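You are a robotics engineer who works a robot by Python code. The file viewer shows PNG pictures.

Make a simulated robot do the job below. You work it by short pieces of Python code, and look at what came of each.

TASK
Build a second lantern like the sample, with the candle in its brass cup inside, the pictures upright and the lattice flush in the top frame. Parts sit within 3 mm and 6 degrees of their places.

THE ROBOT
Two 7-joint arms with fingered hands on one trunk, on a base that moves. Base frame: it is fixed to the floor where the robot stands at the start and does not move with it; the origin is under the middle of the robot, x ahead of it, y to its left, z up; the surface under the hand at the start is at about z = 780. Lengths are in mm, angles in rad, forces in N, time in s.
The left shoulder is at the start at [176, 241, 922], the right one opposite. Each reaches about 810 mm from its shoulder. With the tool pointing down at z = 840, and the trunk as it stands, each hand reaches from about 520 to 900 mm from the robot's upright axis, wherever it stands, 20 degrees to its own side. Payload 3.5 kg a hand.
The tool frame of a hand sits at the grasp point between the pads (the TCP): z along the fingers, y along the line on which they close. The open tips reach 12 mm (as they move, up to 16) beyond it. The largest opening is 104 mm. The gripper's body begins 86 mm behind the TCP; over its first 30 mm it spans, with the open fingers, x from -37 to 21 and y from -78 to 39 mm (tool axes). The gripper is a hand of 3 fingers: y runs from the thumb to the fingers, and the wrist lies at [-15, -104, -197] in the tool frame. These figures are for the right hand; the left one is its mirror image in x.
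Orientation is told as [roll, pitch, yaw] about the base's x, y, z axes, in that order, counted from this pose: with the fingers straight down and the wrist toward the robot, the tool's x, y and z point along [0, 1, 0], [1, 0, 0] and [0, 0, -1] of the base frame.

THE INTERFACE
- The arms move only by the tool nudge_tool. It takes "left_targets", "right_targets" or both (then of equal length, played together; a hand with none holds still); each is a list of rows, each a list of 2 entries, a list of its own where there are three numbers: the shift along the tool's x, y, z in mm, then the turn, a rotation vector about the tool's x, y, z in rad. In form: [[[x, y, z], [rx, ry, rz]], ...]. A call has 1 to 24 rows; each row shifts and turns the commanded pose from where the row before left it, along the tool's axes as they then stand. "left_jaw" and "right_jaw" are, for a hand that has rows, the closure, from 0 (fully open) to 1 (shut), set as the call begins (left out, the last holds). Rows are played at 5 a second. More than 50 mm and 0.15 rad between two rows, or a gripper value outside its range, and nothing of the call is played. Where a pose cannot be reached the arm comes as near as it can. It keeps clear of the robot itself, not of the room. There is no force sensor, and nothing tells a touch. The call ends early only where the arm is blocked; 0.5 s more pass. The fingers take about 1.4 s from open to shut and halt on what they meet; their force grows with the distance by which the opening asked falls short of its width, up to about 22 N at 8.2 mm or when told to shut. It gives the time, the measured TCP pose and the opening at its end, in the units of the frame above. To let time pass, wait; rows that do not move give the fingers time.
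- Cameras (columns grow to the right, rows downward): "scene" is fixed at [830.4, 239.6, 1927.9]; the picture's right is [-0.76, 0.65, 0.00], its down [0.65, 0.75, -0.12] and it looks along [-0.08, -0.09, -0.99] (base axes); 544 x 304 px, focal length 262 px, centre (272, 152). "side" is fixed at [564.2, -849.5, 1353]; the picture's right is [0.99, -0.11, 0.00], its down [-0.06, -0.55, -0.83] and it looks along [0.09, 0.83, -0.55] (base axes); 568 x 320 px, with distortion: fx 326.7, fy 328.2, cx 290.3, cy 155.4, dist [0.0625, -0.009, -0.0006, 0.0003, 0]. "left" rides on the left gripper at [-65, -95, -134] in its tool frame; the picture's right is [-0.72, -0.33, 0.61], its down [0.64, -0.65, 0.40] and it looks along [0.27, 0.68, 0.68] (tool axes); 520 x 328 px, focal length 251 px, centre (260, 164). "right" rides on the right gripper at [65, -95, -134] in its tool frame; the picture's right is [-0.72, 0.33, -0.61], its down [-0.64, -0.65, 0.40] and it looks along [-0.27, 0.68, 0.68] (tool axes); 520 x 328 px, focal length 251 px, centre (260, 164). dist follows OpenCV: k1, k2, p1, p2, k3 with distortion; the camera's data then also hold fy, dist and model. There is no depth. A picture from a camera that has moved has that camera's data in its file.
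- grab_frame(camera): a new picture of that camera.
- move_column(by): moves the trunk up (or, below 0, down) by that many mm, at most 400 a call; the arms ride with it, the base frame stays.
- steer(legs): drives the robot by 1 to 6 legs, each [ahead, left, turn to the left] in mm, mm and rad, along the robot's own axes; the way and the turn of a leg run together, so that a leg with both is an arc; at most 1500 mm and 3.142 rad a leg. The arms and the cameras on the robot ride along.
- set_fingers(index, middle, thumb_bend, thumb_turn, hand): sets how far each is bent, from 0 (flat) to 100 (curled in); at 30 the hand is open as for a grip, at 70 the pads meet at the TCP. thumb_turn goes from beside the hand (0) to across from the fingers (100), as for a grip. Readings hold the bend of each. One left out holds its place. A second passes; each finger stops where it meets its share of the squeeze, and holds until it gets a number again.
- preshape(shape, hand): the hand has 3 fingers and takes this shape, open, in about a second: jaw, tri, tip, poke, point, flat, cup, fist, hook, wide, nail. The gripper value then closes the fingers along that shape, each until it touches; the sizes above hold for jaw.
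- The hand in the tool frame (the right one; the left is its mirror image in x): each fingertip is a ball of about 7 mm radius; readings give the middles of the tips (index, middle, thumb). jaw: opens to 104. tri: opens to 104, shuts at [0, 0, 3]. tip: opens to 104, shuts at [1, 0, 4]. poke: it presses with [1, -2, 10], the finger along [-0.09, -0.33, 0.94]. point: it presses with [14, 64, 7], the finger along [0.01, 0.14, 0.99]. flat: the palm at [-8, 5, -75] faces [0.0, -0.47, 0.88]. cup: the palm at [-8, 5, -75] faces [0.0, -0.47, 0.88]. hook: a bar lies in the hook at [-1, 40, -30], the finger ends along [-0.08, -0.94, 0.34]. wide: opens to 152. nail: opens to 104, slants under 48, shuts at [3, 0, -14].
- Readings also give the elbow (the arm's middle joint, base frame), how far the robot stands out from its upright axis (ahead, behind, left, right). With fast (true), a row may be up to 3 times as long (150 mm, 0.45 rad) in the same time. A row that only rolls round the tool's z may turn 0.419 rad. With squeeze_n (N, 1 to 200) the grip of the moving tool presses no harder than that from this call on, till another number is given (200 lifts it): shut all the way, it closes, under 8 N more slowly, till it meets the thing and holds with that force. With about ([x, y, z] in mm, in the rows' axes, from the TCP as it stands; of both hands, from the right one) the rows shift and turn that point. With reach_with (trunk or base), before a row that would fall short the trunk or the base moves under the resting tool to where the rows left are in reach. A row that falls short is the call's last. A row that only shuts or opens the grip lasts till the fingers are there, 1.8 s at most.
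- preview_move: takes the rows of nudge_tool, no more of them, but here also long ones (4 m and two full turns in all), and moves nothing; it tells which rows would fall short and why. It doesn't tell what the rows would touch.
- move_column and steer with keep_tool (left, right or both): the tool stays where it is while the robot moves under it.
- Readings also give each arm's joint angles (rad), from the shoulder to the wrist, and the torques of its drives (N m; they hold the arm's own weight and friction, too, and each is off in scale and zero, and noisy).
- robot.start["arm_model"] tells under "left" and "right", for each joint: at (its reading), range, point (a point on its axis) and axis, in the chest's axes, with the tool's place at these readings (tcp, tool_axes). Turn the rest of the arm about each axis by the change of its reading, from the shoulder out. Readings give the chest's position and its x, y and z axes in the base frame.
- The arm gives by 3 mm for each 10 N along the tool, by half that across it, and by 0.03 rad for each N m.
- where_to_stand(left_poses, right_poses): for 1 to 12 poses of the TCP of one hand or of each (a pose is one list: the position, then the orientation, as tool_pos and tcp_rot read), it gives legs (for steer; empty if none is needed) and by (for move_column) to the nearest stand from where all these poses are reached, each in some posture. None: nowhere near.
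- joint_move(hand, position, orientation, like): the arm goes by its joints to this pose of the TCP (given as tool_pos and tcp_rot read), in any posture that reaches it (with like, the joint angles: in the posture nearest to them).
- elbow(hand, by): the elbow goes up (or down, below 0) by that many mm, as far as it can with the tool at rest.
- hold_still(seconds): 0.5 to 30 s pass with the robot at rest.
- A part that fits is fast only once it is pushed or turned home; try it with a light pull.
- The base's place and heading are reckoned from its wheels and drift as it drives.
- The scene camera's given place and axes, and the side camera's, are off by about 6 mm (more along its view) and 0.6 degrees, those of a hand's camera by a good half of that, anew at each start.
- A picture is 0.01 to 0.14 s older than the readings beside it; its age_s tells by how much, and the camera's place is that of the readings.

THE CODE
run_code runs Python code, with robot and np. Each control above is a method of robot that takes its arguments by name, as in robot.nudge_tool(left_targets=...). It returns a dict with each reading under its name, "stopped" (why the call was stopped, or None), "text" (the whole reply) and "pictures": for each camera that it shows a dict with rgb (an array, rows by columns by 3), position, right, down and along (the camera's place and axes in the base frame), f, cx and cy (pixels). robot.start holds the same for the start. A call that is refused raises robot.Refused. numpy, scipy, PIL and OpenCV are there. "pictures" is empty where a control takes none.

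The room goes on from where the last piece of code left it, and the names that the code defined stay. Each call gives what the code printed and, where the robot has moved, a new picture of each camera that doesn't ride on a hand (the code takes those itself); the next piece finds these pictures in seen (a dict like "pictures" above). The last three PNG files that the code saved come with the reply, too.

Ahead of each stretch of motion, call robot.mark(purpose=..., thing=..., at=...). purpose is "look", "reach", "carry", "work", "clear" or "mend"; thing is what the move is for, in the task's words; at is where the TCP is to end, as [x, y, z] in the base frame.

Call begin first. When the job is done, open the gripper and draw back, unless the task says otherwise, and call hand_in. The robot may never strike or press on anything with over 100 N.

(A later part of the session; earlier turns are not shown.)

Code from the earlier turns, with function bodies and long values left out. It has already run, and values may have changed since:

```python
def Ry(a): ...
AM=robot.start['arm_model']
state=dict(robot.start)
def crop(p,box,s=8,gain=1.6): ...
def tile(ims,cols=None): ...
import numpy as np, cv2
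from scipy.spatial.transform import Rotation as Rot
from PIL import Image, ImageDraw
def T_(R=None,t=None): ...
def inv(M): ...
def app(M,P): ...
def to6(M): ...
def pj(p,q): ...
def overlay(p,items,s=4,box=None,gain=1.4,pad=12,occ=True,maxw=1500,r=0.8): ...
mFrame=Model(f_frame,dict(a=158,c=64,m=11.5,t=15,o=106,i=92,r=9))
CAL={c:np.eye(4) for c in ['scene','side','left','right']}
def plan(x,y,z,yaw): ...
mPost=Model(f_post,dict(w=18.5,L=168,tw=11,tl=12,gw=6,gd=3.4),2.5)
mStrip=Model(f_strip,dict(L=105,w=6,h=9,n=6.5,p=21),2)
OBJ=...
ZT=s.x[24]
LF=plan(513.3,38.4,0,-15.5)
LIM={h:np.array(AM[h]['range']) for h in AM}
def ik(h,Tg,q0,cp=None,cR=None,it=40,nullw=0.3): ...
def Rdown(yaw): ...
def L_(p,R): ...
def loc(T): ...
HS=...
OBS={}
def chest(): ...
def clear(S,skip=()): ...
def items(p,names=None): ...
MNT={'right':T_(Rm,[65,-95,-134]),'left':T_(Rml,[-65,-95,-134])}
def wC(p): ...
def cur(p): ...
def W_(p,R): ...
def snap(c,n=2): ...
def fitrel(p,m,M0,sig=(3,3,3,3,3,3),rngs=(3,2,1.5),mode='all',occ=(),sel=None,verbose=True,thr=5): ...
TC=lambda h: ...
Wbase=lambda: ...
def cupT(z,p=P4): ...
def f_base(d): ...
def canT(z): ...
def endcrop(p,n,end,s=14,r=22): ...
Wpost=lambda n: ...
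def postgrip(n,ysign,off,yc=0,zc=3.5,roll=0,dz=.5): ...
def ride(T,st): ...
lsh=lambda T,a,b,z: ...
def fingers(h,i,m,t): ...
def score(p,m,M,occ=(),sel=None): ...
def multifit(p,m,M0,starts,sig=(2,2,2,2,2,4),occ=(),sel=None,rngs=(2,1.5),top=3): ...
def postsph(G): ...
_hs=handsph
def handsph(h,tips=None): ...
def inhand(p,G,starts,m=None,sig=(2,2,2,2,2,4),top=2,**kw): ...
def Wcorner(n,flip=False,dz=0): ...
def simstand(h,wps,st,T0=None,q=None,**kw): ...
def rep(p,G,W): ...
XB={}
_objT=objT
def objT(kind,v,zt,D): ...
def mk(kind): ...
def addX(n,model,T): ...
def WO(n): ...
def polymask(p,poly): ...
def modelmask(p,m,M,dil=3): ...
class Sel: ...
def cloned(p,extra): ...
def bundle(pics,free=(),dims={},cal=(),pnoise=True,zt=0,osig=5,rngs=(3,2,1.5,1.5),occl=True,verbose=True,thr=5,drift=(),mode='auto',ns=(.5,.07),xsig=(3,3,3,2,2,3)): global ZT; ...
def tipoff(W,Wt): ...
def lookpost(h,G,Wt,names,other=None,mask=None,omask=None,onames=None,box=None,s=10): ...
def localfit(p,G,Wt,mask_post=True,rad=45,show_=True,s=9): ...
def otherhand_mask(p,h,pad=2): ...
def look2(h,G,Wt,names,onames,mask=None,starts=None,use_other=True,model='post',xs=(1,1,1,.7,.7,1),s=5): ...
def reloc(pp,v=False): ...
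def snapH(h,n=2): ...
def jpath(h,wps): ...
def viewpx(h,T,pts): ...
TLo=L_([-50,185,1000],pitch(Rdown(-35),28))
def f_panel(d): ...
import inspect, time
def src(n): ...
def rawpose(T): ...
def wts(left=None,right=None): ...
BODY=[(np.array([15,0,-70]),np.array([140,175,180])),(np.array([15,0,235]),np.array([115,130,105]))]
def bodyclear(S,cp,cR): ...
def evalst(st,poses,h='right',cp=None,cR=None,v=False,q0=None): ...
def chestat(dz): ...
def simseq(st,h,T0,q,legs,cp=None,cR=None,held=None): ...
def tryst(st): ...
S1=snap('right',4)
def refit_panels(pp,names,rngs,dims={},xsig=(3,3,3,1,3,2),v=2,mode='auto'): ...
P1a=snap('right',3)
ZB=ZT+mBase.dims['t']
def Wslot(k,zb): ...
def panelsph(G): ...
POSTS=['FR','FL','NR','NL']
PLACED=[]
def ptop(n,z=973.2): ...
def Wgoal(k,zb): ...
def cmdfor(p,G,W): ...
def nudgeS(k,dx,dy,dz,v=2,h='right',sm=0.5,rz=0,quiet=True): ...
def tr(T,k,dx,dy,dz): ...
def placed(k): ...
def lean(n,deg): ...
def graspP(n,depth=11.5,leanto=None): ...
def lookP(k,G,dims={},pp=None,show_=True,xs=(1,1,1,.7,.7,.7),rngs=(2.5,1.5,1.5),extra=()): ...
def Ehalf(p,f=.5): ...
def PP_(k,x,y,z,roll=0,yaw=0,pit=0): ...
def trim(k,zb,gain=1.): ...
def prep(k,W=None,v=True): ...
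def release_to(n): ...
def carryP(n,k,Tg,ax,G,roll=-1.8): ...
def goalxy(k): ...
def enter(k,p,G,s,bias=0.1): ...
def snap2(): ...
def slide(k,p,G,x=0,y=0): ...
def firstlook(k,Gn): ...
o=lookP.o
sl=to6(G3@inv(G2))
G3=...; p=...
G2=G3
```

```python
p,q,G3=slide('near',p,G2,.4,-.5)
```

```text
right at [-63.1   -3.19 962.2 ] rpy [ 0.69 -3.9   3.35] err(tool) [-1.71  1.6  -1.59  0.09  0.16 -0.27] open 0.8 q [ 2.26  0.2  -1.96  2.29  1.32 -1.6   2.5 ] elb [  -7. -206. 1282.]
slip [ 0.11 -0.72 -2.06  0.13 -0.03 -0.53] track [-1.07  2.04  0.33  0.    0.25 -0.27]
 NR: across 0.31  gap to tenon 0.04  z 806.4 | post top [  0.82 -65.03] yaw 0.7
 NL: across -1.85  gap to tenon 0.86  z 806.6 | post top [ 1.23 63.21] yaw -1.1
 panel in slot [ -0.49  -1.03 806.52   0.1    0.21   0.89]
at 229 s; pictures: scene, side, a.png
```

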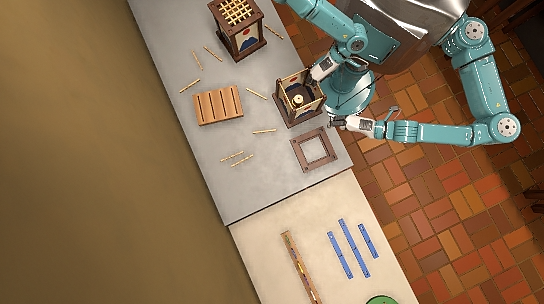

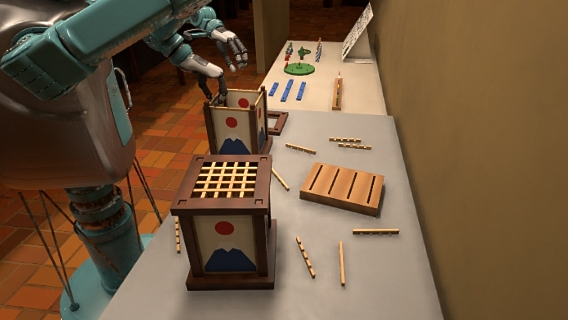

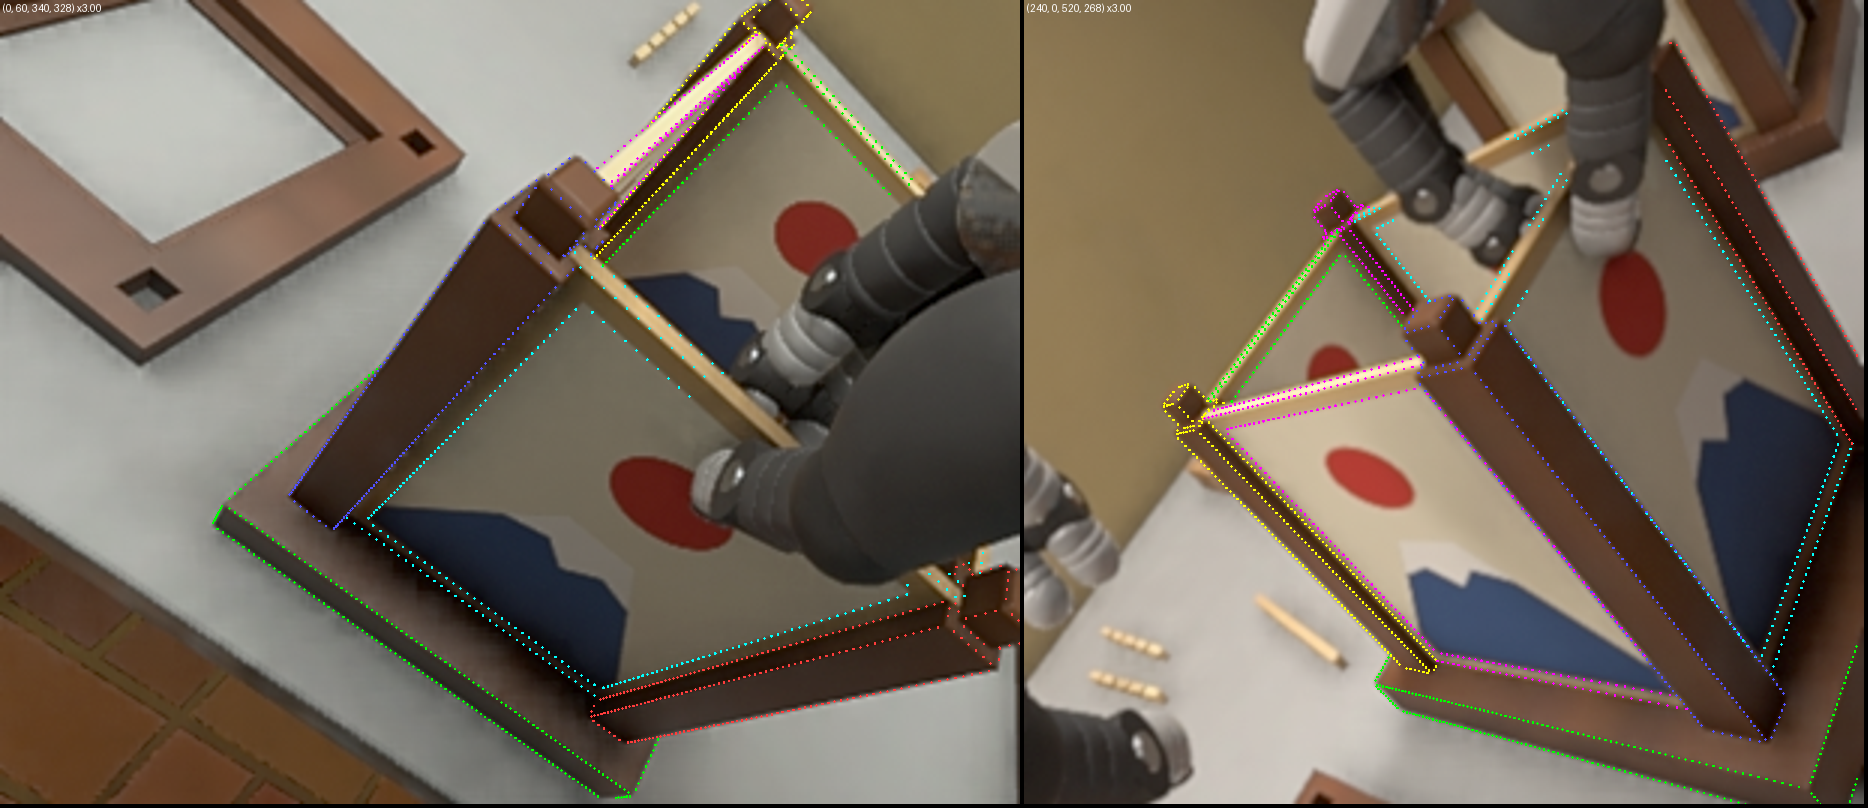

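```python
for n in POSTS: addX(n,'post',XB[n])
for k_ in('far','right','left'): addX('P'+k_,'panel',Wslot(k_,ZB+.4)@T_(np.eye(3),[.5 if k_=='far' else -.4,-.6,0]))
occ=[(mPost,inv(wC(p))@WO(n)) for n in('NL','NR')]
for z0 in(803,804.3,806):
    W0=Wslot('near',z0)@T_(np.eye(3),[.5,-.6,0]); p,q,G3=lookP('near',inv(cur(p))@W0,pp=(p,q),show_=False,rngs=(1.5,1.5),xs=(.5,.5,1,.2,.2,.2)); print('vs before',to6(G3@inv(G2)))
    if z0==804.3: nm=['h','base']+POSTS+PLACED; tile([overlay(p,items(p,nm),4,box=(80,120,340,328)),overlay(q,items(q,nm),4,box=(360,20,520,250))]).save('a.png')
```

```text
slip [-0.66  0.27  0.78 -0.12 -0.12  0.31] track [-1.05  2.08  0.22  0.02  0.24 -0.23]
 NR: across -0.12  gap to tenon 0.10  z 802.4 | post top [  0.73 -64.94] yaw 0.7
 NL: across 0.24  gap to tenon 0.71  z 802.2 | post top [ 1.11 63.21] yaw -1.0
 panel in slot [  1.18  -1.49 802.33  -0.11  -0.1   -0.35]
vs before [ 0.08 -0.26  2.28 -0.21 -0.33  0.64]
slip [-0.79  0.63 -0.53  0.31  0.1   0.21] track [-1.04  2.11  0.29  0.02  0.25 -0.25]
 NR: across 0.41  gap to tenon -0.16  z 804.7 | post top [  0.75 -64.89] yaw 0.8
 NL: across 0.44  gap to tenon 0.92  z 804.9 | post top [ 1.12 63.22] yaw -1.0
 panel in slot [  0.3   -1.06 804.81   0.11   0.32  -0.18]
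vs before [-0.06  0.15 -0.23  0.2  -0.09  0.51]
slip [-0.8   0.51  1.2   0.31  0.11  0.18] track [-1.04  2.11  0.28  0.03  0.25 -0.24]
 NR: across 0.39  gap to tenon -0.13  z 804.7 | post top [  0.76 -64.91] yaw 0.8
 NL: across 0.40  gap to tenon 0.91  z 805.0 | post top [ 1.12 63.22] yaw -1.0
 panel in slot [  0.29  -1.06 804.85   0.1    0.32  -0.17]
vs before [-0.05  0.13 -0.27  0.19 -0.09  0.49]
at 229 s; pictures: a.png
```

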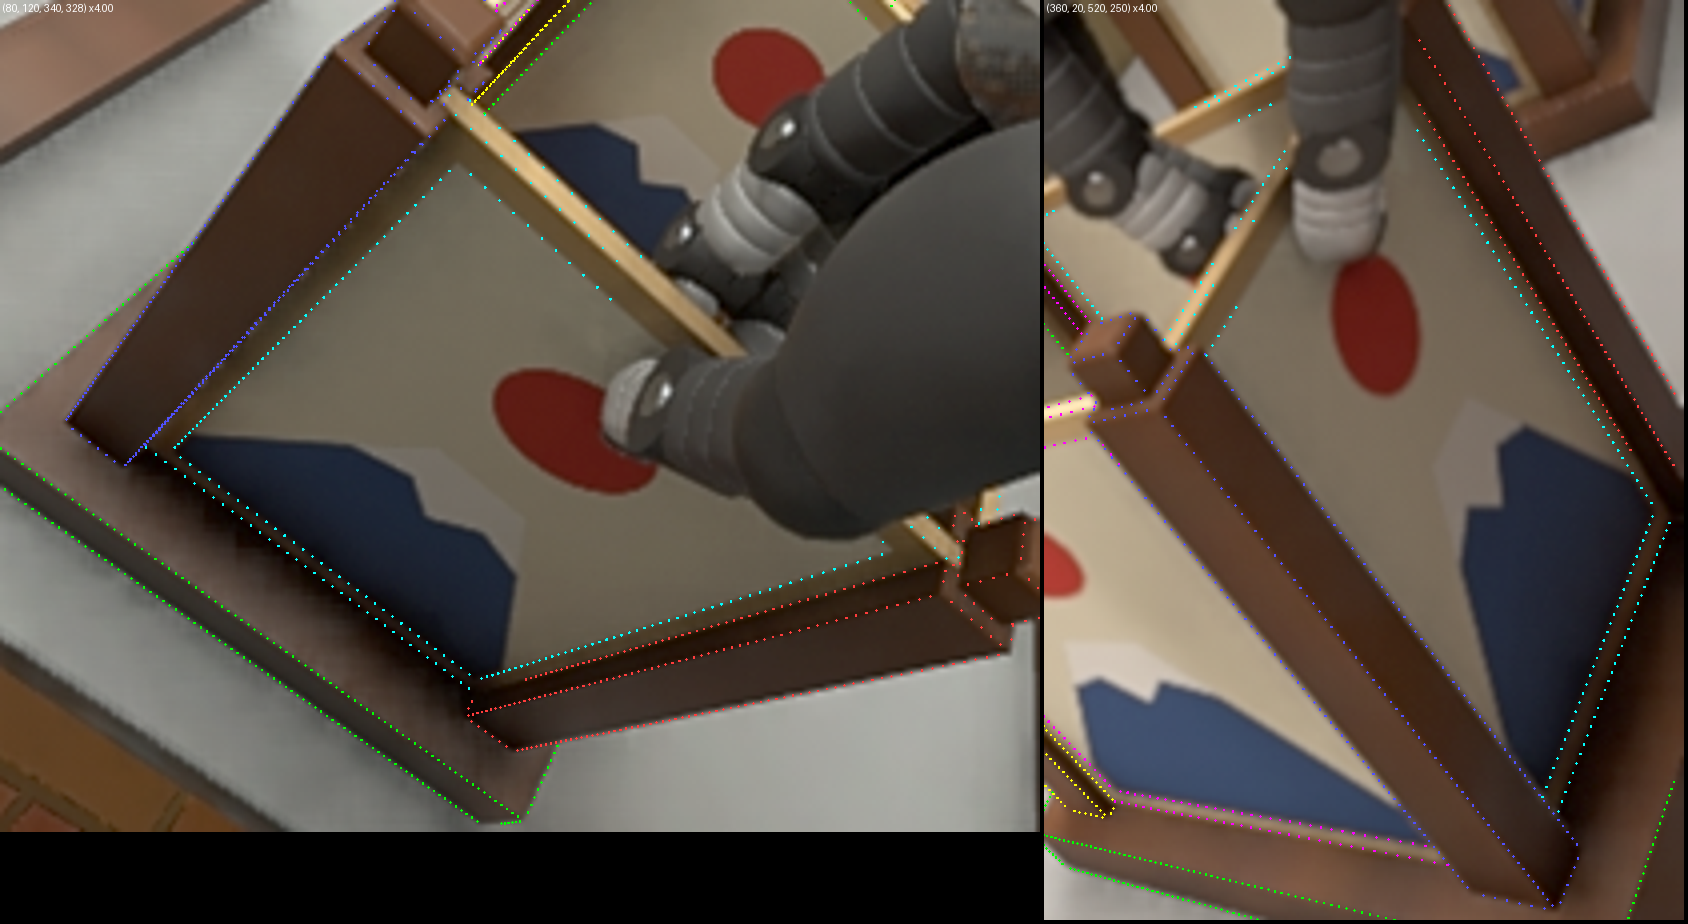

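```python
def rect(pic,T,x0,y0,y1,z0,z1,s=10,gain=1.8):
    ys=y0+(np.arange(int((y1-y0)*s))+.5)/s; zs=z0+(np.arange(int((z1-z0)*s))+.5)/s; Y,Z=np.meshgrid(ys,zs)
    P=np.stack([np.full_like(Y,x0),Y,Z],-1); uv=pj(pic,app(inv(wC(pic))@T,P)).astype(np.float32)-.5
    im=Image.fromarray((255*(cv2.remap(pic['rgb'],uv[...,0],uv[...,1],cv2.INTER_CUBIC)/255.)**(1/gain)).astype(np.uint8)); d=ImageDraw.Draw(im,'RGBA')
    for y in range(int(np.ceil(y0/10)*10),int(y1),10): d.line([((y-y0)*s,0),((y-y0)*s,im.height)],fill=(0,255,255,80)); d.text(((y-y0)*s+2,2),str(y),fill=(0,255,255))
    for z in range(int(np.ceil(z0/10)*10),int(z1),10): d.line([(0,(z-z0)*s),(im.width,(z-z0)*s)],fill=(0,255,255,80)); d.text((2,(z-z0)*s),str(z),fill=(0,255,255))
    return im
print(app(inv(cur(p)),wC(q)[:3,3]), state['right_fingertips'])
tile([rect(q,cur(p),6,-5,60,-60,20),rect(q,cur(p),0,-50,10,-60,20),rect(p,cur(p),6,-5,60,-60,20)]).save('a.png')
```

```text
[ 223.21 -120.82 -119.76] [[7.6, 7.7, 4.1], [-11.1, 5.1, 4.8], [1.1, -8.0, 1.7]]
at 229 s; pictures: a.png
```

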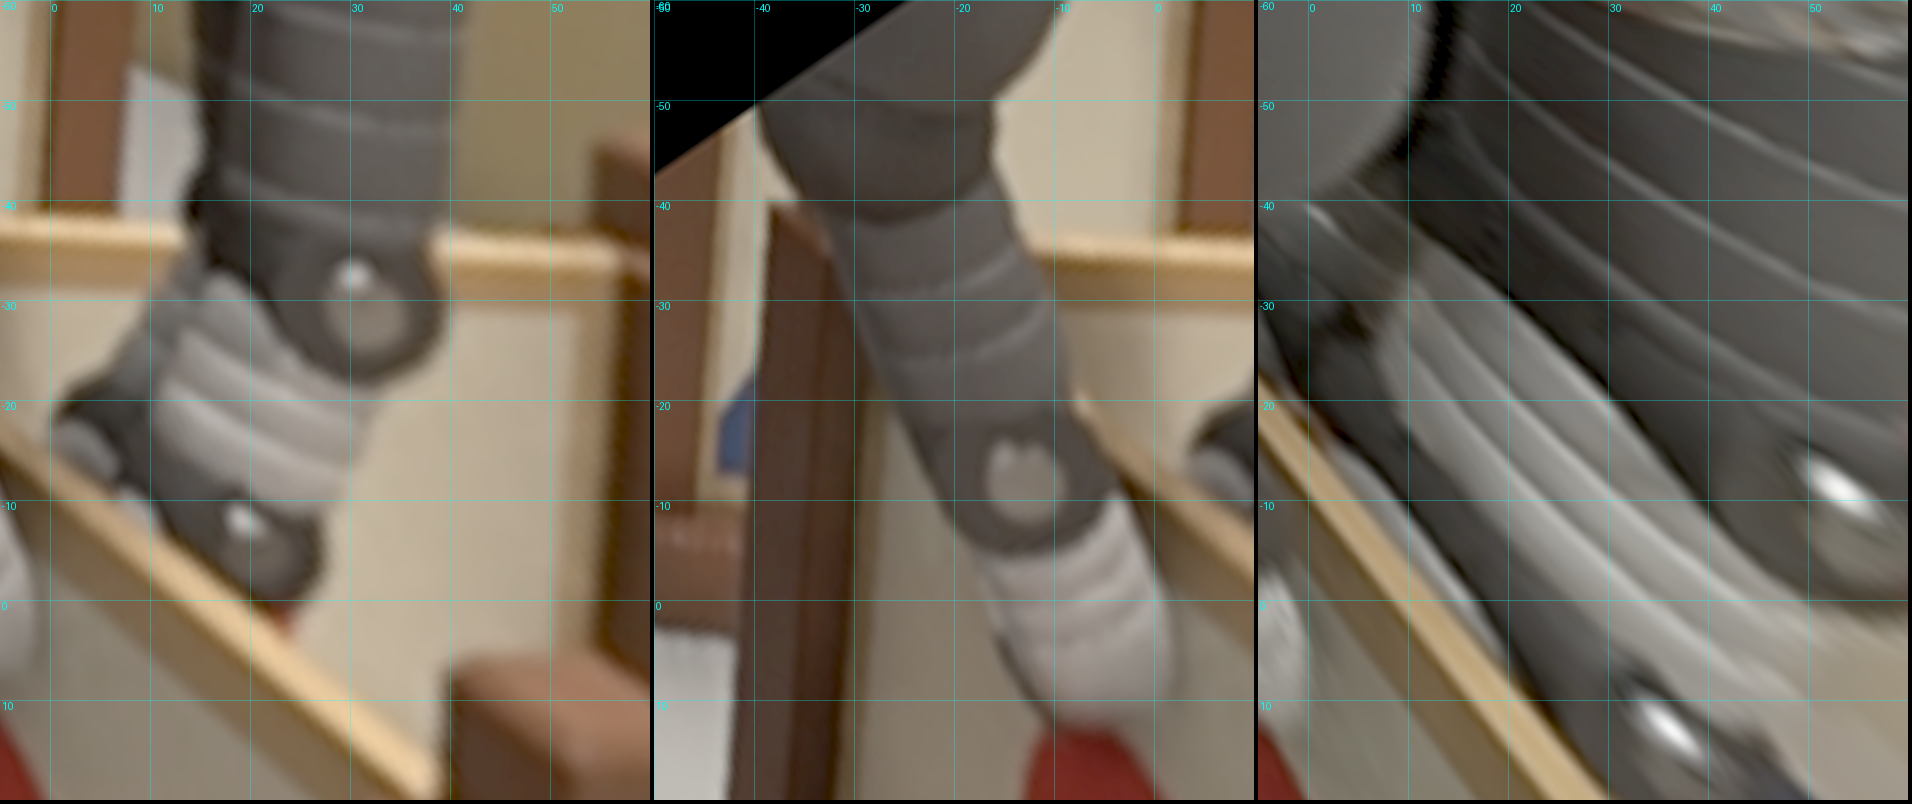

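```python
print(HS); print(MNT['right']@CAL['right'])
for n in ['s%d'%i for i in range(1,9)]: print(n,OBJ[n][0],to6(loc(WO(n))))
print(to6(loc(WO('frame')))); print(mStrip.solid); print(mFrame.solid)
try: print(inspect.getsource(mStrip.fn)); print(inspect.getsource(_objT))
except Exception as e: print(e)
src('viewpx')
# close-ups of strips in pictures I already have
tile([crop(P1a,(0,50,70,100),12,1.3),crop(S1,(20,185,120,255),9,1.3)]).save('a.png')
```

```text
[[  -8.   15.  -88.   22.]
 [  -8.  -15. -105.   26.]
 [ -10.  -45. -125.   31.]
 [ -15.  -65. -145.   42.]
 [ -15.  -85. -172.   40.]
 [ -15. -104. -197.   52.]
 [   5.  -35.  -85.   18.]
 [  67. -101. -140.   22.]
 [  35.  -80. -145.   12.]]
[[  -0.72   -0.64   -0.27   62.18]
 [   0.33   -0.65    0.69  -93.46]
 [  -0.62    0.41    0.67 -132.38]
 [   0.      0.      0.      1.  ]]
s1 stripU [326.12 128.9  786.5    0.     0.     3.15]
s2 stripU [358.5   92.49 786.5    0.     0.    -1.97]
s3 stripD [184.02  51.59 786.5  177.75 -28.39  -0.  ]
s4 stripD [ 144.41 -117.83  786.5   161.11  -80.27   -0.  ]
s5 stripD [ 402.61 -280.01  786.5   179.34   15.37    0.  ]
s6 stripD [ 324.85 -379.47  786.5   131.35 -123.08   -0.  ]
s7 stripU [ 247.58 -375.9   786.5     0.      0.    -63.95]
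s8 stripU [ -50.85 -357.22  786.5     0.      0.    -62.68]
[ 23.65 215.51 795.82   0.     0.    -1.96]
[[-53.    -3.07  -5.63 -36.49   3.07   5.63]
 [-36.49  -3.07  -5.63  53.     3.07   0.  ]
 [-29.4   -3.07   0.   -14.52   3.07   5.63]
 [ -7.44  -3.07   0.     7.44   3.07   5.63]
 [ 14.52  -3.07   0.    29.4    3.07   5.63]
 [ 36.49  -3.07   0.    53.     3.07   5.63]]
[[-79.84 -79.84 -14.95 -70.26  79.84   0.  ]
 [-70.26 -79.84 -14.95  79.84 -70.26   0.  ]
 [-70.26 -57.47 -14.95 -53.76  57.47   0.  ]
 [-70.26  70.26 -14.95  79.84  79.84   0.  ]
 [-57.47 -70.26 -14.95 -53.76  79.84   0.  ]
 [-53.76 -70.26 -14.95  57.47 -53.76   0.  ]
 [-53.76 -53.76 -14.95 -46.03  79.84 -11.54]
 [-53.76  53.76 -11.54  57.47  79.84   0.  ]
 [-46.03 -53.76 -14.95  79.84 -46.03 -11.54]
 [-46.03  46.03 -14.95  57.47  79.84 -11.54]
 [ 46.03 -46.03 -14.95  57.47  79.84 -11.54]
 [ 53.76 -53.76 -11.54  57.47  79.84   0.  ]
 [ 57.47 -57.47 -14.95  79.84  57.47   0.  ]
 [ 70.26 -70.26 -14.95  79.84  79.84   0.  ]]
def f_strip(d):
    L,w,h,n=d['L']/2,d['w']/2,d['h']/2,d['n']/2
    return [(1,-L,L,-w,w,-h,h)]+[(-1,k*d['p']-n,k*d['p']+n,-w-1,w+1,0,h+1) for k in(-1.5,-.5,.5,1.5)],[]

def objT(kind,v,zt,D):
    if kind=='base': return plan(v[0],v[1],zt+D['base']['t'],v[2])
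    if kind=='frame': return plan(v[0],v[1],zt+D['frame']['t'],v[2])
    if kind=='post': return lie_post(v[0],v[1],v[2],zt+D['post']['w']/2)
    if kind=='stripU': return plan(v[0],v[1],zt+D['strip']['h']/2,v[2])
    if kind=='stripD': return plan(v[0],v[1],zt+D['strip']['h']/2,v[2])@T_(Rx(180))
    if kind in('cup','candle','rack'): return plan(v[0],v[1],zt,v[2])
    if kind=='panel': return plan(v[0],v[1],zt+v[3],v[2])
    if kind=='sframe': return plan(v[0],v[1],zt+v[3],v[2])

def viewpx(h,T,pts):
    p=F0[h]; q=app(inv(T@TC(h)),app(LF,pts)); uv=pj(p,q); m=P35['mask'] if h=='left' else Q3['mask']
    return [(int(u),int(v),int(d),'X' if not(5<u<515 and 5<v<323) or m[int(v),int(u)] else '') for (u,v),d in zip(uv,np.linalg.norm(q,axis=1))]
at 229 s; pictures: a.png
```

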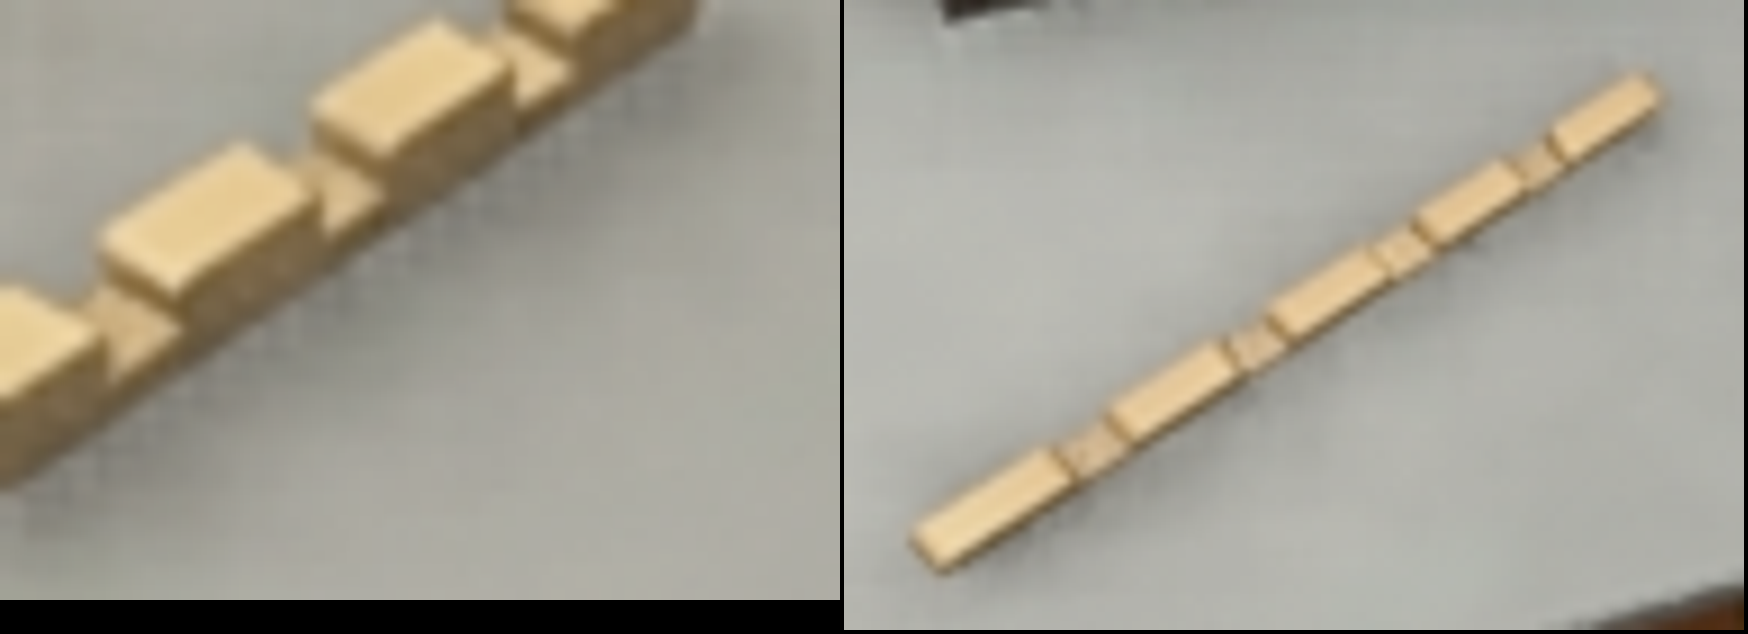

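```python
for n in ['base','candle','FR','FL','NR','NL','Pfar','Pright','Pleft','p1','p2','p3','p4']: OBS.pop(n,None)
OBS['lantern']=(LF@T_(np.eye(3),[0,0,885]),[81,81,104]); OBS['lbase']=(LF@T_(np.eye(3),[0,0,792]),[85,85,12])
ST_=['s%d'%i for i in range(1,9)]
def syaw(n): T=loc(WO(n)); return np.degrees(np.arctan2(T[1,0],T[0,0]))
def Rg(yaw,tilt=0): return Rdown(yaw)@Ry(tilt)
def gpose(n,flip,tilt,z=None): T=loc(WO(n)); return L_([T[0,3],T[1,3],ZT+15],Rg(syaw(n)+90+flip,tilt))
tipsO=np.array([[6,14,4],[6,14,4],[0,-14,3]])
OPT={}
for n in ST_:
    for h in AM:
        H=_hs(h,tipsO*[1 if h=='right' else -1,1,1])
        for fl in(0,180):
            row=[]
            for tl in(-40,-20,0,20,40):
                T=gpose(n,fl,tl); S=np.c_[app(T,H[:,:3]),H[:,3]]; c=min(v.min() for k,v in clear(S,('table',)).items()); row.append(int(c))
                if c>12: OPT[(n,h,fl,tl)]=T
            print(n,h,'yaw %4.0f'%((syaw(n)+90+fl+180)%360-180),row,'wrist0',app(loc(gpose(n,fl,0)),[0,-104,-197]).round(0))
t0=time.time(); [ik('left',TLo,state['left_joint angles'],*chest(),it=25) for i in range(10)]; print((time.time()-t0)/10)
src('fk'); print(AM['left'])
```

```text
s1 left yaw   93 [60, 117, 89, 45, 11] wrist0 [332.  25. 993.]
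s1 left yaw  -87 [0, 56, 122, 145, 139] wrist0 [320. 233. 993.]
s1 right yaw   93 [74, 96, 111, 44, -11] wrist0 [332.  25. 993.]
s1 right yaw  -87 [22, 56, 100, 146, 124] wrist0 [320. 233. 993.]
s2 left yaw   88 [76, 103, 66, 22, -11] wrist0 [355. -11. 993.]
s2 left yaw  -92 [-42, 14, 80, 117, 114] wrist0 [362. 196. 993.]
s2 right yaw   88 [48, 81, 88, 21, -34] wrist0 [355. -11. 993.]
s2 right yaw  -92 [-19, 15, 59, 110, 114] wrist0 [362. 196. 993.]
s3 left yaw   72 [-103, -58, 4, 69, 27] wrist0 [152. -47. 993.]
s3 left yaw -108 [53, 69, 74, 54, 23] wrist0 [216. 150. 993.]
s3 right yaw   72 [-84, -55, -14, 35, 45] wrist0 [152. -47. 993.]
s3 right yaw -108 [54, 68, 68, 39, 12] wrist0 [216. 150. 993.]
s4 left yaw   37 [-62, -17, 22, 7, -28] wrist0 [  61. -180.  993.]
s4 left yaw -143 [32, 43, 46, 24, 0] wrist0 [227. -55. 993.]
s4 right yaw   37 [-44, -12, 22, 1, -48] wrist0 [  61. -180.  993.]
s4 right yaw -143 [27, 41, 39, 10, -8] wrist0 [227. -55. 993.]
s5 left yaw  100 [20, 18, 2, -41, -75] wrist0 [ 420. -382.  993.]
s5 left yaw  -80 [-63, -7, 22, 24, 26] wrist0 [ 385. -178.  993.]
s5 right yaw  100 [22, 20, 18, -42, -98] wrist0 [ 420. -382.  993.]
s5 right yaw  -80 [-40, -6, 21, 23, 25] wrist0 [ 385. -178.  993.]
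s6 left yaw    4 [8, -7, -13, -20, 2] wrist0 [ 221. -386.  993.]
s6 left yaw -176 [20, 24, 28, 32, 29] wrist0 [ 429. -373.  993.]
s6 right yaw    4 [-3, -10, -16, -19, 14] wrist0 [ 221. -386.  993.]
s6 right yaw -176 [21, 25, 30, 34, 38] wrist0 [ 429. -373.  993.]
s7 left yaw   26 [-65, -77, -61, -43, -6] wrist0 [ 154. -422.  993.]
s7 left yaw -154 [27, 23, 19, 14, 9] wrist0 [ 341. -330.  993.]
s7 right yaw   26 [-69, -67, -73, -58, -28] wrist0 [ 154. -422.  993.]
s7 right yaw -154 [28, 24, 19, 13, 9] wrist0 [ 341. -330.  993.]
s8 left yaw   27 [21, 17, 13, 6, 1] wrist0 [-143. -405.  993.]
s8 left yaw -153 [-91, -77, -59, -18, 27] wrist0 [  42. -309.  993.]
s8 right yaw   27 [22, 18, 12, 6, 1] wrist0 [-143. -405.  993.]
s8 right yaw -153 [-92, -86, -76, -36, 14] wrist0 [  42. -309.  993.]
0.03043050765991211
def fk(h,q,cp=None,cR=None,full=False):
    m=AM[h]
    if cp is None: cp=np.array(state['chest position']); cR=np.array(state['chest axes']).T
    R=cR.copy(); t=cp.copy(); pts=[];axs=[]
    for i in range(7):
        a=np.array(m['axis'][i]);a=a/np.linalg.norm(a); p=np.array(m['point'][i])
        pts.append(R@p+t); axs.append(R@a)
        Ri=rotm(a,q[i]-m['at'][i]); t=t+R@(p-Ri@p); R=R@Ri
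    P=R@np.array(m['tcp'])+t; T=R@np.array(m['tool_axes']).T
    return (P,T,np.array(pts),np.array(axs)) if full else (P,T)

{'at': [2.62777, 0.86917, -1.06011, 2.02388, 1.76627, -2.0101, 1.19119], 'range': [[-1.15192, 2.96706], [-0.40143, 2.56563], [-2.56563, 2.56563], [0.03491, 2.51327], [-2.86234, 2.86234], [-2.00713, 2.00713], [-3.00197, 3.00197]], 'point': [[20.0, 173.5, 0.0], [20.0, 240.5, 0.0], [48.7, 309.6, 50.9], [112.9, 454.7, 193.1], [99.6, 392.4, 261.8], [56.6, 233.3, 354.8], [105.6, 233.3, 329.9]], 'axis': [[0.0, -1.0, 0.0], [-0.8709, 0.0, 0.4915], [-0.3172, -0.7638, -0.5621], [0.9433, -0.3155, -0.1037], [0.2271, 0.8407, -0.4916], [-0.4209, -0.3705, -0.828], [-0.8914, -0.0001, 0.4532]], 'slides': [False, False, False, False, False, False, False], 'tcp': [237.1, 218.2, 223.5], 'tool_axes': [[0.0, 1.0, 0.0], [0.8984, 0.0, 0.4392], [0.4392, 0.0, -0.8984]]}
at 229 s; pictures: none, as the robot has not moved
```

```python
def bfk(h,Q):
    m=AM[h]; N=len(Q); R=np.broadcast_to(np.eye(3),(N,3,3)).copy(); t=np.zeros((N,3)); pts=np.zeros((N,7,3)); ax=np.zeros((N,7,3))
    for i in range(7):
        a=np.array(m['axis'][i]); a=a/np.linalg.norm(a); p=np.array(m['point'][i]); pts[:,i]=R@p+t; ax[:,i]=R@a
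        K=np.array([[0,-a[2],a[1]],[a[2],0,-a[0]],[-a[1],a[0],0]]); th=(Q[:,i]-m['at'][i])[:,None,None]; Ri=np.eye(3)+np.sin(th)*K+(1-np.cos(th))*(K@K)
        t=t+np.einsum('nij,nj->ni',R,p-Ri@p); R=R@Ri
    return R@np.array(m['tcp'])+t,R@np.array(m['tool_axes']).T,pts,ax
def bik(h,Tc,Q,it=30,nullw=.3):
    Q=Q.copy(); lo,hi=LIM[h].T
    for i in range(it+1):
        P,T,pts,ax=bfk(h,Q); e=np.c_[(Tc[:,:3,3]-P)/300,Rot.from_matrix(Tc[:,:3,:3]@T.transpose(0,2,1)).as_rotvec()]
        if i==it: break
        J=np.concatenate([np.cross(ax,P[:,None]-pts)/300,ax],2).transpose(0,2,1); n=np.linalg.norm(e,axis=1,keepdims=True); e=e*np.minimum(1,.5/(n+1e-9))
        Jp=J.transpose(0,2,1)@np.linalg.inv(J@J.transpose(0,2,1)+3e-4*np.eye(6)); g=(np.exp(-(Q-lo)/.2)-np.exp(-(hi-Q)/.2))*nullw*(i<it-5)
        Q=np.clip(Q+np.einsum('nij,nj->ni',Jp,e-np.einsum('nij,nj->ni',J,g))+g,lo,hi)
    return Q,300*np.linalg.norm(e,axis=1),np.minimum(Q-lo,hi-Q).min(1),pts
SEEDS=[[2.0,.7,-1.7,1.6,1.3,-1.2,1.0],[1.6,.7,-1.5,1.2,1.2,-.6,-1.5],[1.2,.5,-.8,1.4,0,-1,0],[1.6,.6,-1.6,1.0,-1.6,1.2,1.0]]
def boxd(X,T,hf):
    q=np.abs((X-T[:3,3])@T[:3,:3])-hf; return np.linalg.norm(np.maximum(q,0),axis=-1)+np.minimum(q.max(-1),0)
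def scan(h,Tw,stands,dz):
    cp,cR=chestat(dz); C=np.array([LF@plan(s[0],s[1],0,s[2])@T_(cR,cp) for s in stands]); Tc=np.linalg.inv(C)@Tw; N=len(C)
    sho=np.array(AM[h]['point'][1])*1.; wr=(Tc@np.array([15 if h=='left' else -15,-104,-197,1]))[:,:3]; d=np.linalg.norm(wr-sho,axis=1); ok=np.where((d<600)&(d>170))[0]
    out=np.full((N,4),-99.); Qo=np.zeros((N,7))
    if not len(ok): return out,Qo
    H=_hs(h,tipsO); Hc=np.einsum('nij,kj->nki',Tc[ok,:3,:3],H[:,:3])+Tc[ok,None,:3,3]
    for s in SEEDS:
        Q,e,m,pts=bik(h,Tc[ok],np.tile(s,(len(ok),1)),it=24)
        A=np.stack([pts[:,3]]+[pts[:,3]*(1-t)+pts[:,5]*t for t in(.25,.5,.75)]+[pts[:,1]*(1-t)+pts[:,3]*t for t in(.3,.6)],1); r=np.array([68,50,50,50,55,55])
        Aw=np.einsum('nij,nkj->nki',C[ok,:3,:3],A)+C[ok,None,:3,3]; oc=np.min([(boxd(Aw,T,np.array(hf))-r).min(1) for T,hf in OBS.values()],0)
        X=np.concatenate([Hc,A[:,1:4]],1); rr=np.r_[H[:,3],50,50,50]; bc=np.min([(boxd(X,T_(np.eye(3),c),hf)-rr).min(1) for c,hf in BODY],0)
        sc=np.where(e<2,np.minimum(np.minimum(m*150,bc+10),oc),-50); b=sc>out[ok,0]; out[ok[b]]=np.c_[sc,m,bc,oc][b]; Qo[ok[b]]=Q[b]
    return out,Qo
def standok(s,dz):
    cp,cR=chestat(dz); C=LF@plan(s[0],s[1],0,s[2])@T_(cR,cp); pts=np.array([[x,y,z] for x in(-125,155) for y in(-150,-75,0,75,150) for z in(-250,-120,0)]+[[20,y,-60] for y in(-320,320)]); W=app(C,pts)
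    return min(boxd(W,T,np.array(hf)).min() for T,hf in OBS.values())
STS=[(a,b,hd) for a in(-500,-430,-360) for b in range(-350,351,100) for hd in range(-50,51,20)]
t0=time.time(); RES={}
for dz in(0,130):
    for key,T in OPT.items():
        if key[3] in(-20,0,20): RES[(dz,)+key]=scan(key[1],T,STS,dz)[0][:,0]
    print(time.time()-t0)
```

```text
16.609495162963867
26.404622316360474
at 229 s; pictures: none, as the robot has not moved
```

```python
t0=time.time(); PL={}
for dz in(0,130):
    for h in AM:
        for yaw in(0,90,-90,180):
            for tl in(-20,0,20):
                v=np.array([np.cos(np.radians(yaw)),np.sin(np.radians(yaw))])
                PL[(dz,h,yaw,tl)]=np.minimum(*[scan(h,L_(list(s*33*v)+[1000],Rg(yaw,tl)),STS,dz)[0][:,0] for s in(-1,1)])
print(time.time()-t0)
SOK={dz:np.array([standok(s,dz) for s in STS]) for dz in(0,130)}
for dz in(0,130):
  print('=== dz',dz,'ok stands',(SOK[dz]>35).sum())
  for n in ST_:
    for h in AM:
        for ax_,yaws in(('alongB',(0,180)),('alongA',(90,-90))):
            bestv=(-99,)
            for key,r in RES.items():
                if key[:3]!=(dz,n,h): continue
                for y in yaws:
                    s=np.minimum(np.minimum(r,PL[(dz,h,y,key[4])]),SOK[dz]-10); i=s.argmax(); bestv=max(bestv,(round(s[i]),STS[i],'flip',key[3],'tilt',key[4],'place',y,'n>25:',int((s>25).sum())))
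            if bestv[0]>5: print(n,h,ax_,bestv)
```

```text
43.82020163536072
=== dz 0 ok stands 144
s1 left alongB (92, (-430, 250, -50), 'flip', 180, 'tilt', 20, 'place', 180, 'n>25:', 25)
s1 left alongA (61, (-360, 250, -30), 'flip', 180, 'tilt', 0, 'place', -90, 'n>25:', 3)
s1 right alongB (56, (-360, -250, 50), 'flip', 0, 'tilt', -20, 'place', 180, 'n>25:', 7)
s1 right alongA (45, (-430, 350, 30), 'flip', 180, 'tilt', 0, 'place', 90, 'n>25:', 2)
s2 left alongB (92, (-430, 250, -50), 'flip', 180, 'tilt', 20, 'place', 180, 'n>25:', 15)
s2 left alongA (61, (-360, 350, -50), 'flip', 180, 'tilt', 0, 'place', -90, 'n>25:', 1)
s2 right alongB (54, (-430, -150, 50), 'flip', 0, 'tilt', -20, 'place', 180, 'n>25:', 7)
s2 right alongA (38, (-430, 350, 30), 'flip', 180, 'tilt', 20, 'place', 90, 'n>25:', 7)
s3 left alongB (92, (-430, 250, -50), 'flip', 180, 'tilt', 20, 'place', 180, 'n>25:', 43)
s3 left alongA (89, (-430, 250, -30), 'flip', 180, 'tilt', 0, 'place', -90, 'n>25:', 22)
s3 right alongB (46, (-500, 350, 30), 'flip', 180, 'tilt', 20, 'place', 0, 'n>25:', 4)
s3 right alongA (51, (-500, 350, 50), 'flip', 180, 'tilt', -20, 'place', -90, 'n>25:', 6)
s4 left alongB (58, (-360, 250, -50), 'flip', 180, 'tilt', 20, 'place', 180, 'n>25:', 6)
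s4 left alongA (38, (-360, -350, -30), 'flip', 180, 'tilt', -20, 'place', -90, 'n>25:', 3)
s4 right alongB (61, (-500, 150, -10), 'flip', 0, 'tilt', 0, 'place', 0, 'n>25:', 10)
s4 right alongA (69, (-500, 250, 10), 'flip', 0, 'tilt', 0, 'place', 90, 'n>25:', 32)
s5 left alongB (39, (-360, -350, -50), 'flip', 0, 'tilt', -20, 'place', 0, 'n>25:', 1)
s5 left alongA (19, (-360, 50, -50), 'flip', 180, 'tilt', 20, 'place', 90, 'n>25:', 0)
s5 right alongB (49, (-360, -250, 50), 'flip', 180, 'tilt', 0, 'place', 180, 'n>25:', 4)
s5 right alongA (51, (-430, 50, 30), 'flip', 180, 'tilt', 20, 'place', 90, 'n>25:', 7)
s6 left alongB (7, (-360, -350, -50), 'flip', 180, 'tilt', 20, 'place', 180, 'n>25:', 0)
s6 left alongA (6, (-360, -350, -50), 'flip', 180, 'tilt', 20, 'place', -90, 'n>25:', 0)
s6 right alongB (30, (-360, -250, 50), 'flip', 180, 'tilt', 0, 'place', 180, 'n>25:', 1)
s6 right alongA (27, (-360, -150, 50), 'flip', 180, 'tilt', 20, 'place', -90, 'n>25:', 1)
s7 left alongB (39, (-360, -350, -50), 'flip', 180, 'tilt', -20, 'place', 0, 'n>25:', 1)
s7 left alongA (15, (-430, -350, -50), 'flip', 180, 'tilt', 20, 'place', -90, 'n>25:', 0)
s7 right alongB (39, (-360, -350, 50), 'flip', 180, 'tilt', 0, 'place', 180, 'n>25:', 4)
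s7 right alongA (39, (-360, -350, 50), 'flip', 180, 'tilt', 0, 'place', 90, 'n>25:', 2)
s8 left alongB (49, (-500, -350, -10), 'flip', 0, 'tilt', -20, 'place', 0, 'n>25:', 2)
s8 left alongA (64, (-500, -150, -30), 'flip', 0, 'tilt', -20, 'place', -90, 'n>25:', 9)
s8 right alongB (86, (-500, 50, -10), 'flip', 0, 'tilt', 0, 'place', 0, 'n>25:', 11)
s8 right alongA (125, (-430, 250, -30), 'flip', 0, 'tilt', -20, 'place', 90, 'n>25:', 34)
=== dz 130 ok stands 144
s1 left alongB (112, (-360, 250, -50), 'flip', 180, 'tilt', 20, 'place', 180, 'n>25:', 9)
s1 left alongA (69, (-360, 350, -50), 'flip', 180, 'tilt', 20, 'place', -90, 'n>25:', 3)
s1 right alongB (62, (-430, 350, 50), 'flip', 180, 'tilt', 20, 'place', 180, 'n>25:', 4)
s1 right alongA (79, (-360, 350, 30), 'flip', 180, 'tilt', 20, 'place', 90, 'n>25:', 4)
s2 left alongB (64, (-360, 50, -50), 'flip', 0, 'tilt', -20, 'place', 180, 'n>25:', 5)
s2 left alongA (55, (-360, -250, -30), 'flip', 0, 'tilt', -20, 'place', -90, 'n>25:', 2)
s2 right alongB (30, (-360, 250, 50), 'flip', 0, 'tilt', -20, 'place', 180, 'n>25:', 2)
s2 right alongA (44, (-360, -50, 50), 'flip', 0, 'tilt', -20, 'place', -90, 'n>25:', 2)
s3 left alongB (112, (-360, 250, -50), 'flip', 180, 'tilt', 20, 'place', 180, 'n>25:', 30)
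s3 left alongA (85, (-360, 350, -50), 'flip', 180, 'tilt', 20, 'place', -90, 'n>25:', 9)
s3 right alongB (65, (-360, -50, 50), 'flip', 0, 'tilt', 20, 'place', 180, 'n>25:', 13)
s3 right alongA (54, (-360, -50, 30), 'flip', 0, 'tilt', 20, 'place', 90, 'n>25:', 10)
s4 left alongB (54, (-430, -250, -50), 'flip', 180, 'tilt', 0, 'place', 180, 'n>25:', 9)
s4 left alongA (50, (-430, -350, -50), 'flip', 180, 'tilt', 0, 'place', -90, 'n>25:', 2)
s4 right alongB (72, (-360, -150, 50), 'flip', 180, 'tilt', 0, 'place', 180, 'n>25:', 12)
s4 right alongA (71, (-500, 150, 30), 'flip', 0, 'tilt', 0, 'place', 90, 'n>25:', 40)
s5 left alongB (49, (-360, -350, -50), 'flip', 180, 'tilt', 20, 'place', 180, 'n>25:', 2)
s5 left alongA (25, (-360, -350, -50), 'flip', 180, 'tilt', 20, 'place', -90, 'n>25:', 0)
s5 right alongB (65, (-360, -50, 50), 'flip', 180, 'tilt', 20, 'place', 180, 'n>25:', 3)
s5 right alongA (45, (-360, -150, 50), 'flip', 180, 'tilt', 20, 'place', -90, 'n>25:', 2)
s7 left alongB (49, (-360, -350, -50), 'flip', 180, 'tilt', 20, 'place', 180, 'n>25:', 2)
s7 left alongA (25, (-360, -350, -50), 'flip', 180, 'tilt', 20, 'place', -90, 'n>25:', 0)
s7 right alongB (51, (-360, -150, 50), 'flip', 180, 'tilt', 0, 'place', 180, 'n>25:', 2)
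s7 right alongA (46, (-360, -150, 50), 'flip', 180, 'tilt', 0, 'place', -90, 'n>25:', 2)
s8 left alongB (82, (-500, -350, -10), 'flip', 0, 'tilt', -20, 'place', 0, 'n>25:', 8)
s8 left alongA (81, (-500, -350, -10), 'flip', 0, 'tilt', 0, 'place', -90, 'n>25:', 16)
s8 right alongB (91, (-500, -50, 10), 'flip', 0, 'tilt', 0, 'place', 0, 'n>25:', 33)
s8 right alongA (139, (-500, 150, 10), 'flip', 0, 'tilt', 0, 'place', 90, 'n>25:', 44)
at 229 s; pictures: none, as the robot has not moved
```

```python
for n in ('s6','s8','s7','s3','s4'):
    for fl in(0,180):
        for tl in(-20,0,20):
            T=gpose(n,fl,tl); H=_hs('right',tipsO); S=np.c_[app(T,H[:,:3]),H[:,3]]
STS=[(a,b,hd) for a in(-460,-410,-360,-330) for b in range(-350,151,50) for hd in(10,25,40,55,70)]
SOK0=np.array([standok(s,0) for s in STS]); t0=time.time()
RES={k:scan('right',T,STS,0)[0][:,0] for k,T in OPT.items() if k[1]=='right' and k[3] in(-20,0,20)}
PL={}
for yaw in(0,90,-90,180):
    for tl in(-20,0,20):
        v=np.array([np.cos(np.radians(yaw)),np.sin(np.radians(yaw))])
        PL[(yaw,tl)]=np.minimum(*[scan('right',L_(list(s*33*v)+[1000],Rg(yaw,tl)),STS,0)[0][:,0] for s in(-1,1)])
print(time.time()-t0)
rows=[]
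for i,s in enumerate(STS):
    if SOK0[i]<35: continue
    g={n:max([(round(r[i]),k[2],k[3]) for k,r in RES.items() if k[0]==n]) for n in ST_}
    rows.append((sum(v[0]>22 for v in g.values()),s,round(SOK0[i]),g,{y:round(PL[(y,0)][i]) for y in(0,90,-90,180)}))
rows.sort(key=lambda r:-r[0])
for r in rows[:16]: print(r[0],r[1],r[2],' '.join('%s:%d/%d/%d'%((n,)+v) for n,v in r[3].items()),r[4])
```

```text
30.436654329299927
7 (-460, 0, 55) 131 s1:50/0/-20 s2:49/0/-20 s3:58/0/20 s4:65/0/0 s5:64/180/20 s6:-99/180/20 s7:31/180/20 s8:24/0/-20 {0: -99, 90: 1, -90: 3, 180: 38}
7 (-410, -50, 55) 96 s1:87/0/-20 s2:94/0/-20 s3:75/0/20 s4:60/180/-20 s5:75/180/0 s6:-99/180/20 s7:31/180/0 s8:30/0/-20 {0: -99, 90: -50, -90: 8, 180: 24}
7 (-410, 0, 55) 96 s1:81/0/-20 s2:87/0/-20 s3:77/0/20 s4:63/180/-20 s5:88/180/0 s6:-99/180/20 s7:31/180/20 s8:27/0/-20 {0: -99, 90: -50, -90: -50, 180: 12}
7 (-410, 100, 40) 90 s1:57/0/-20 s2:59/0/-20 s3:54/0/20 s4:62/0/0 s5:61/180/20 s6:-99/180/20 s7:31/180/20 s8:65/0/0 {0: -99, 90: -50, -90: -50, 180: 20}
7 (-360, -350, 70) 108 s1:58/0/-20 s2:48/0/-20 s3:44/0/20 s4:46/180/0 s5:76/0/-20 s6:51/180/0 s7:60/180/-20 s8:-50/0/-20 {0: 43, 90: 10, -90: 18, 180: 74}
7 (-360, -300, 55) 102 s1:62/0/-20 s2:42/0/-20 s3:29/0/20 s4:42/180/0 s5:48/180/0 s6:35/180/0 s7:42/180/-20 s8:-99/0/0 {0: 54, 90: 21, -90: 17, 180: 71}
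7 (-360, -300, 70) 105 s1:68/0/-20 s2:61/0/0 s3:53/0/20 s4:55/180/0 s5:73/0/-20 s6:54/180/0 s7:79/180/-20 s8:-50/0/0 {0: 35, 90: -50, -90: 26, 180: 78}
7 (-360, -250, 55) 102 s1:56/0/-20 s2:45/0/-20 s3:37/0/20 s4:46/180/0 s5:58/0/-20 s6:36/180/0 s7:44/180/-20 s8:-50/0/0 {0: 43, 90: -50, -90: 29, 180: 75}
7 (-360, -250, 70) 82 s1:80/0/0 s2:71/0/-20 s3:60/0/20 s4:65/180/0 s5:87/0/-20 s6:55/180/0 s7:87/180/-20 s8:-50/0/0 {0: 6, 90: -50, -90: 29, 180: 54}
7 (-360, -200, 55) 65 s1:77/0/0 s2:67/0/0 s3:43/0/20 s4:49/180/0 s5:73/0/-20 s6:35/180/0 s7:45/180/-20 s8:-50/0/0 {0: 7, 90: -50, -90: 35, 180: 65}
7 (-360, -200, 70) 74 s1:91/0/0 s2:80/0/-20 s3:73/0/20 s4:75/180/0 s5:83/0/-20 s6:57/180/20 s7:84/180/-20 s8:-4/0/0 {0: -50, 90: -99, -90: 26, 180: 30}
7 (-360, -150, 55) 47 s1:82/0/0 s2:69/0/0 s3:49/0/20 s4:54/180/0 s5:63/180/0 s6:36/180/20 s7:47/180/-20 s8:10/0/0 {0: -50, 90: -99, -90: 37, 180: 40}
7 (-360, -150, 70) 74 s1:95/0/-20 s2:88/0/-20 s3:88/0/20 s4:85/180/-20 s5:85/180/0 s6:60/180/20 s7:77/180/-20 s8:1/0/-20 {0: -99, 90: -99, -90: 7, 180: 9}
7 (-360, -100, 55) 47 s1:90/0/0 s2:78/0/0 s3:58/0/20 s4:62/180/0 s5:64/180/0 s6:30/180/20 s7:48/180/-20 s8:17/0/0 {0: -99, 90: -99, -90: 18, 180: 19}
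7 (-360, -50, 40) 37 s1:75/0/-20 s2:76/0/0 s3:44/180/0 s4:53/180/0 s5:50/180/0 s6:-99/180/20 s7:27/180/-20 s8:28/0/0 {0: -50, 90: -50, -90: 30, 180: 34}
7 (-360, 0, 40) 37 s1:86/0/-20 s2:78/0/0 s3:54/0/20 s4:52/180/-20 s5:58/180/0 s6:-99/180/20 s7:26/180/0 s8:26/0/-20 {0: -99, 90: -99, -90: 5, 180: 16}
at 229 s; pictures: none, as the robot has not moved
```

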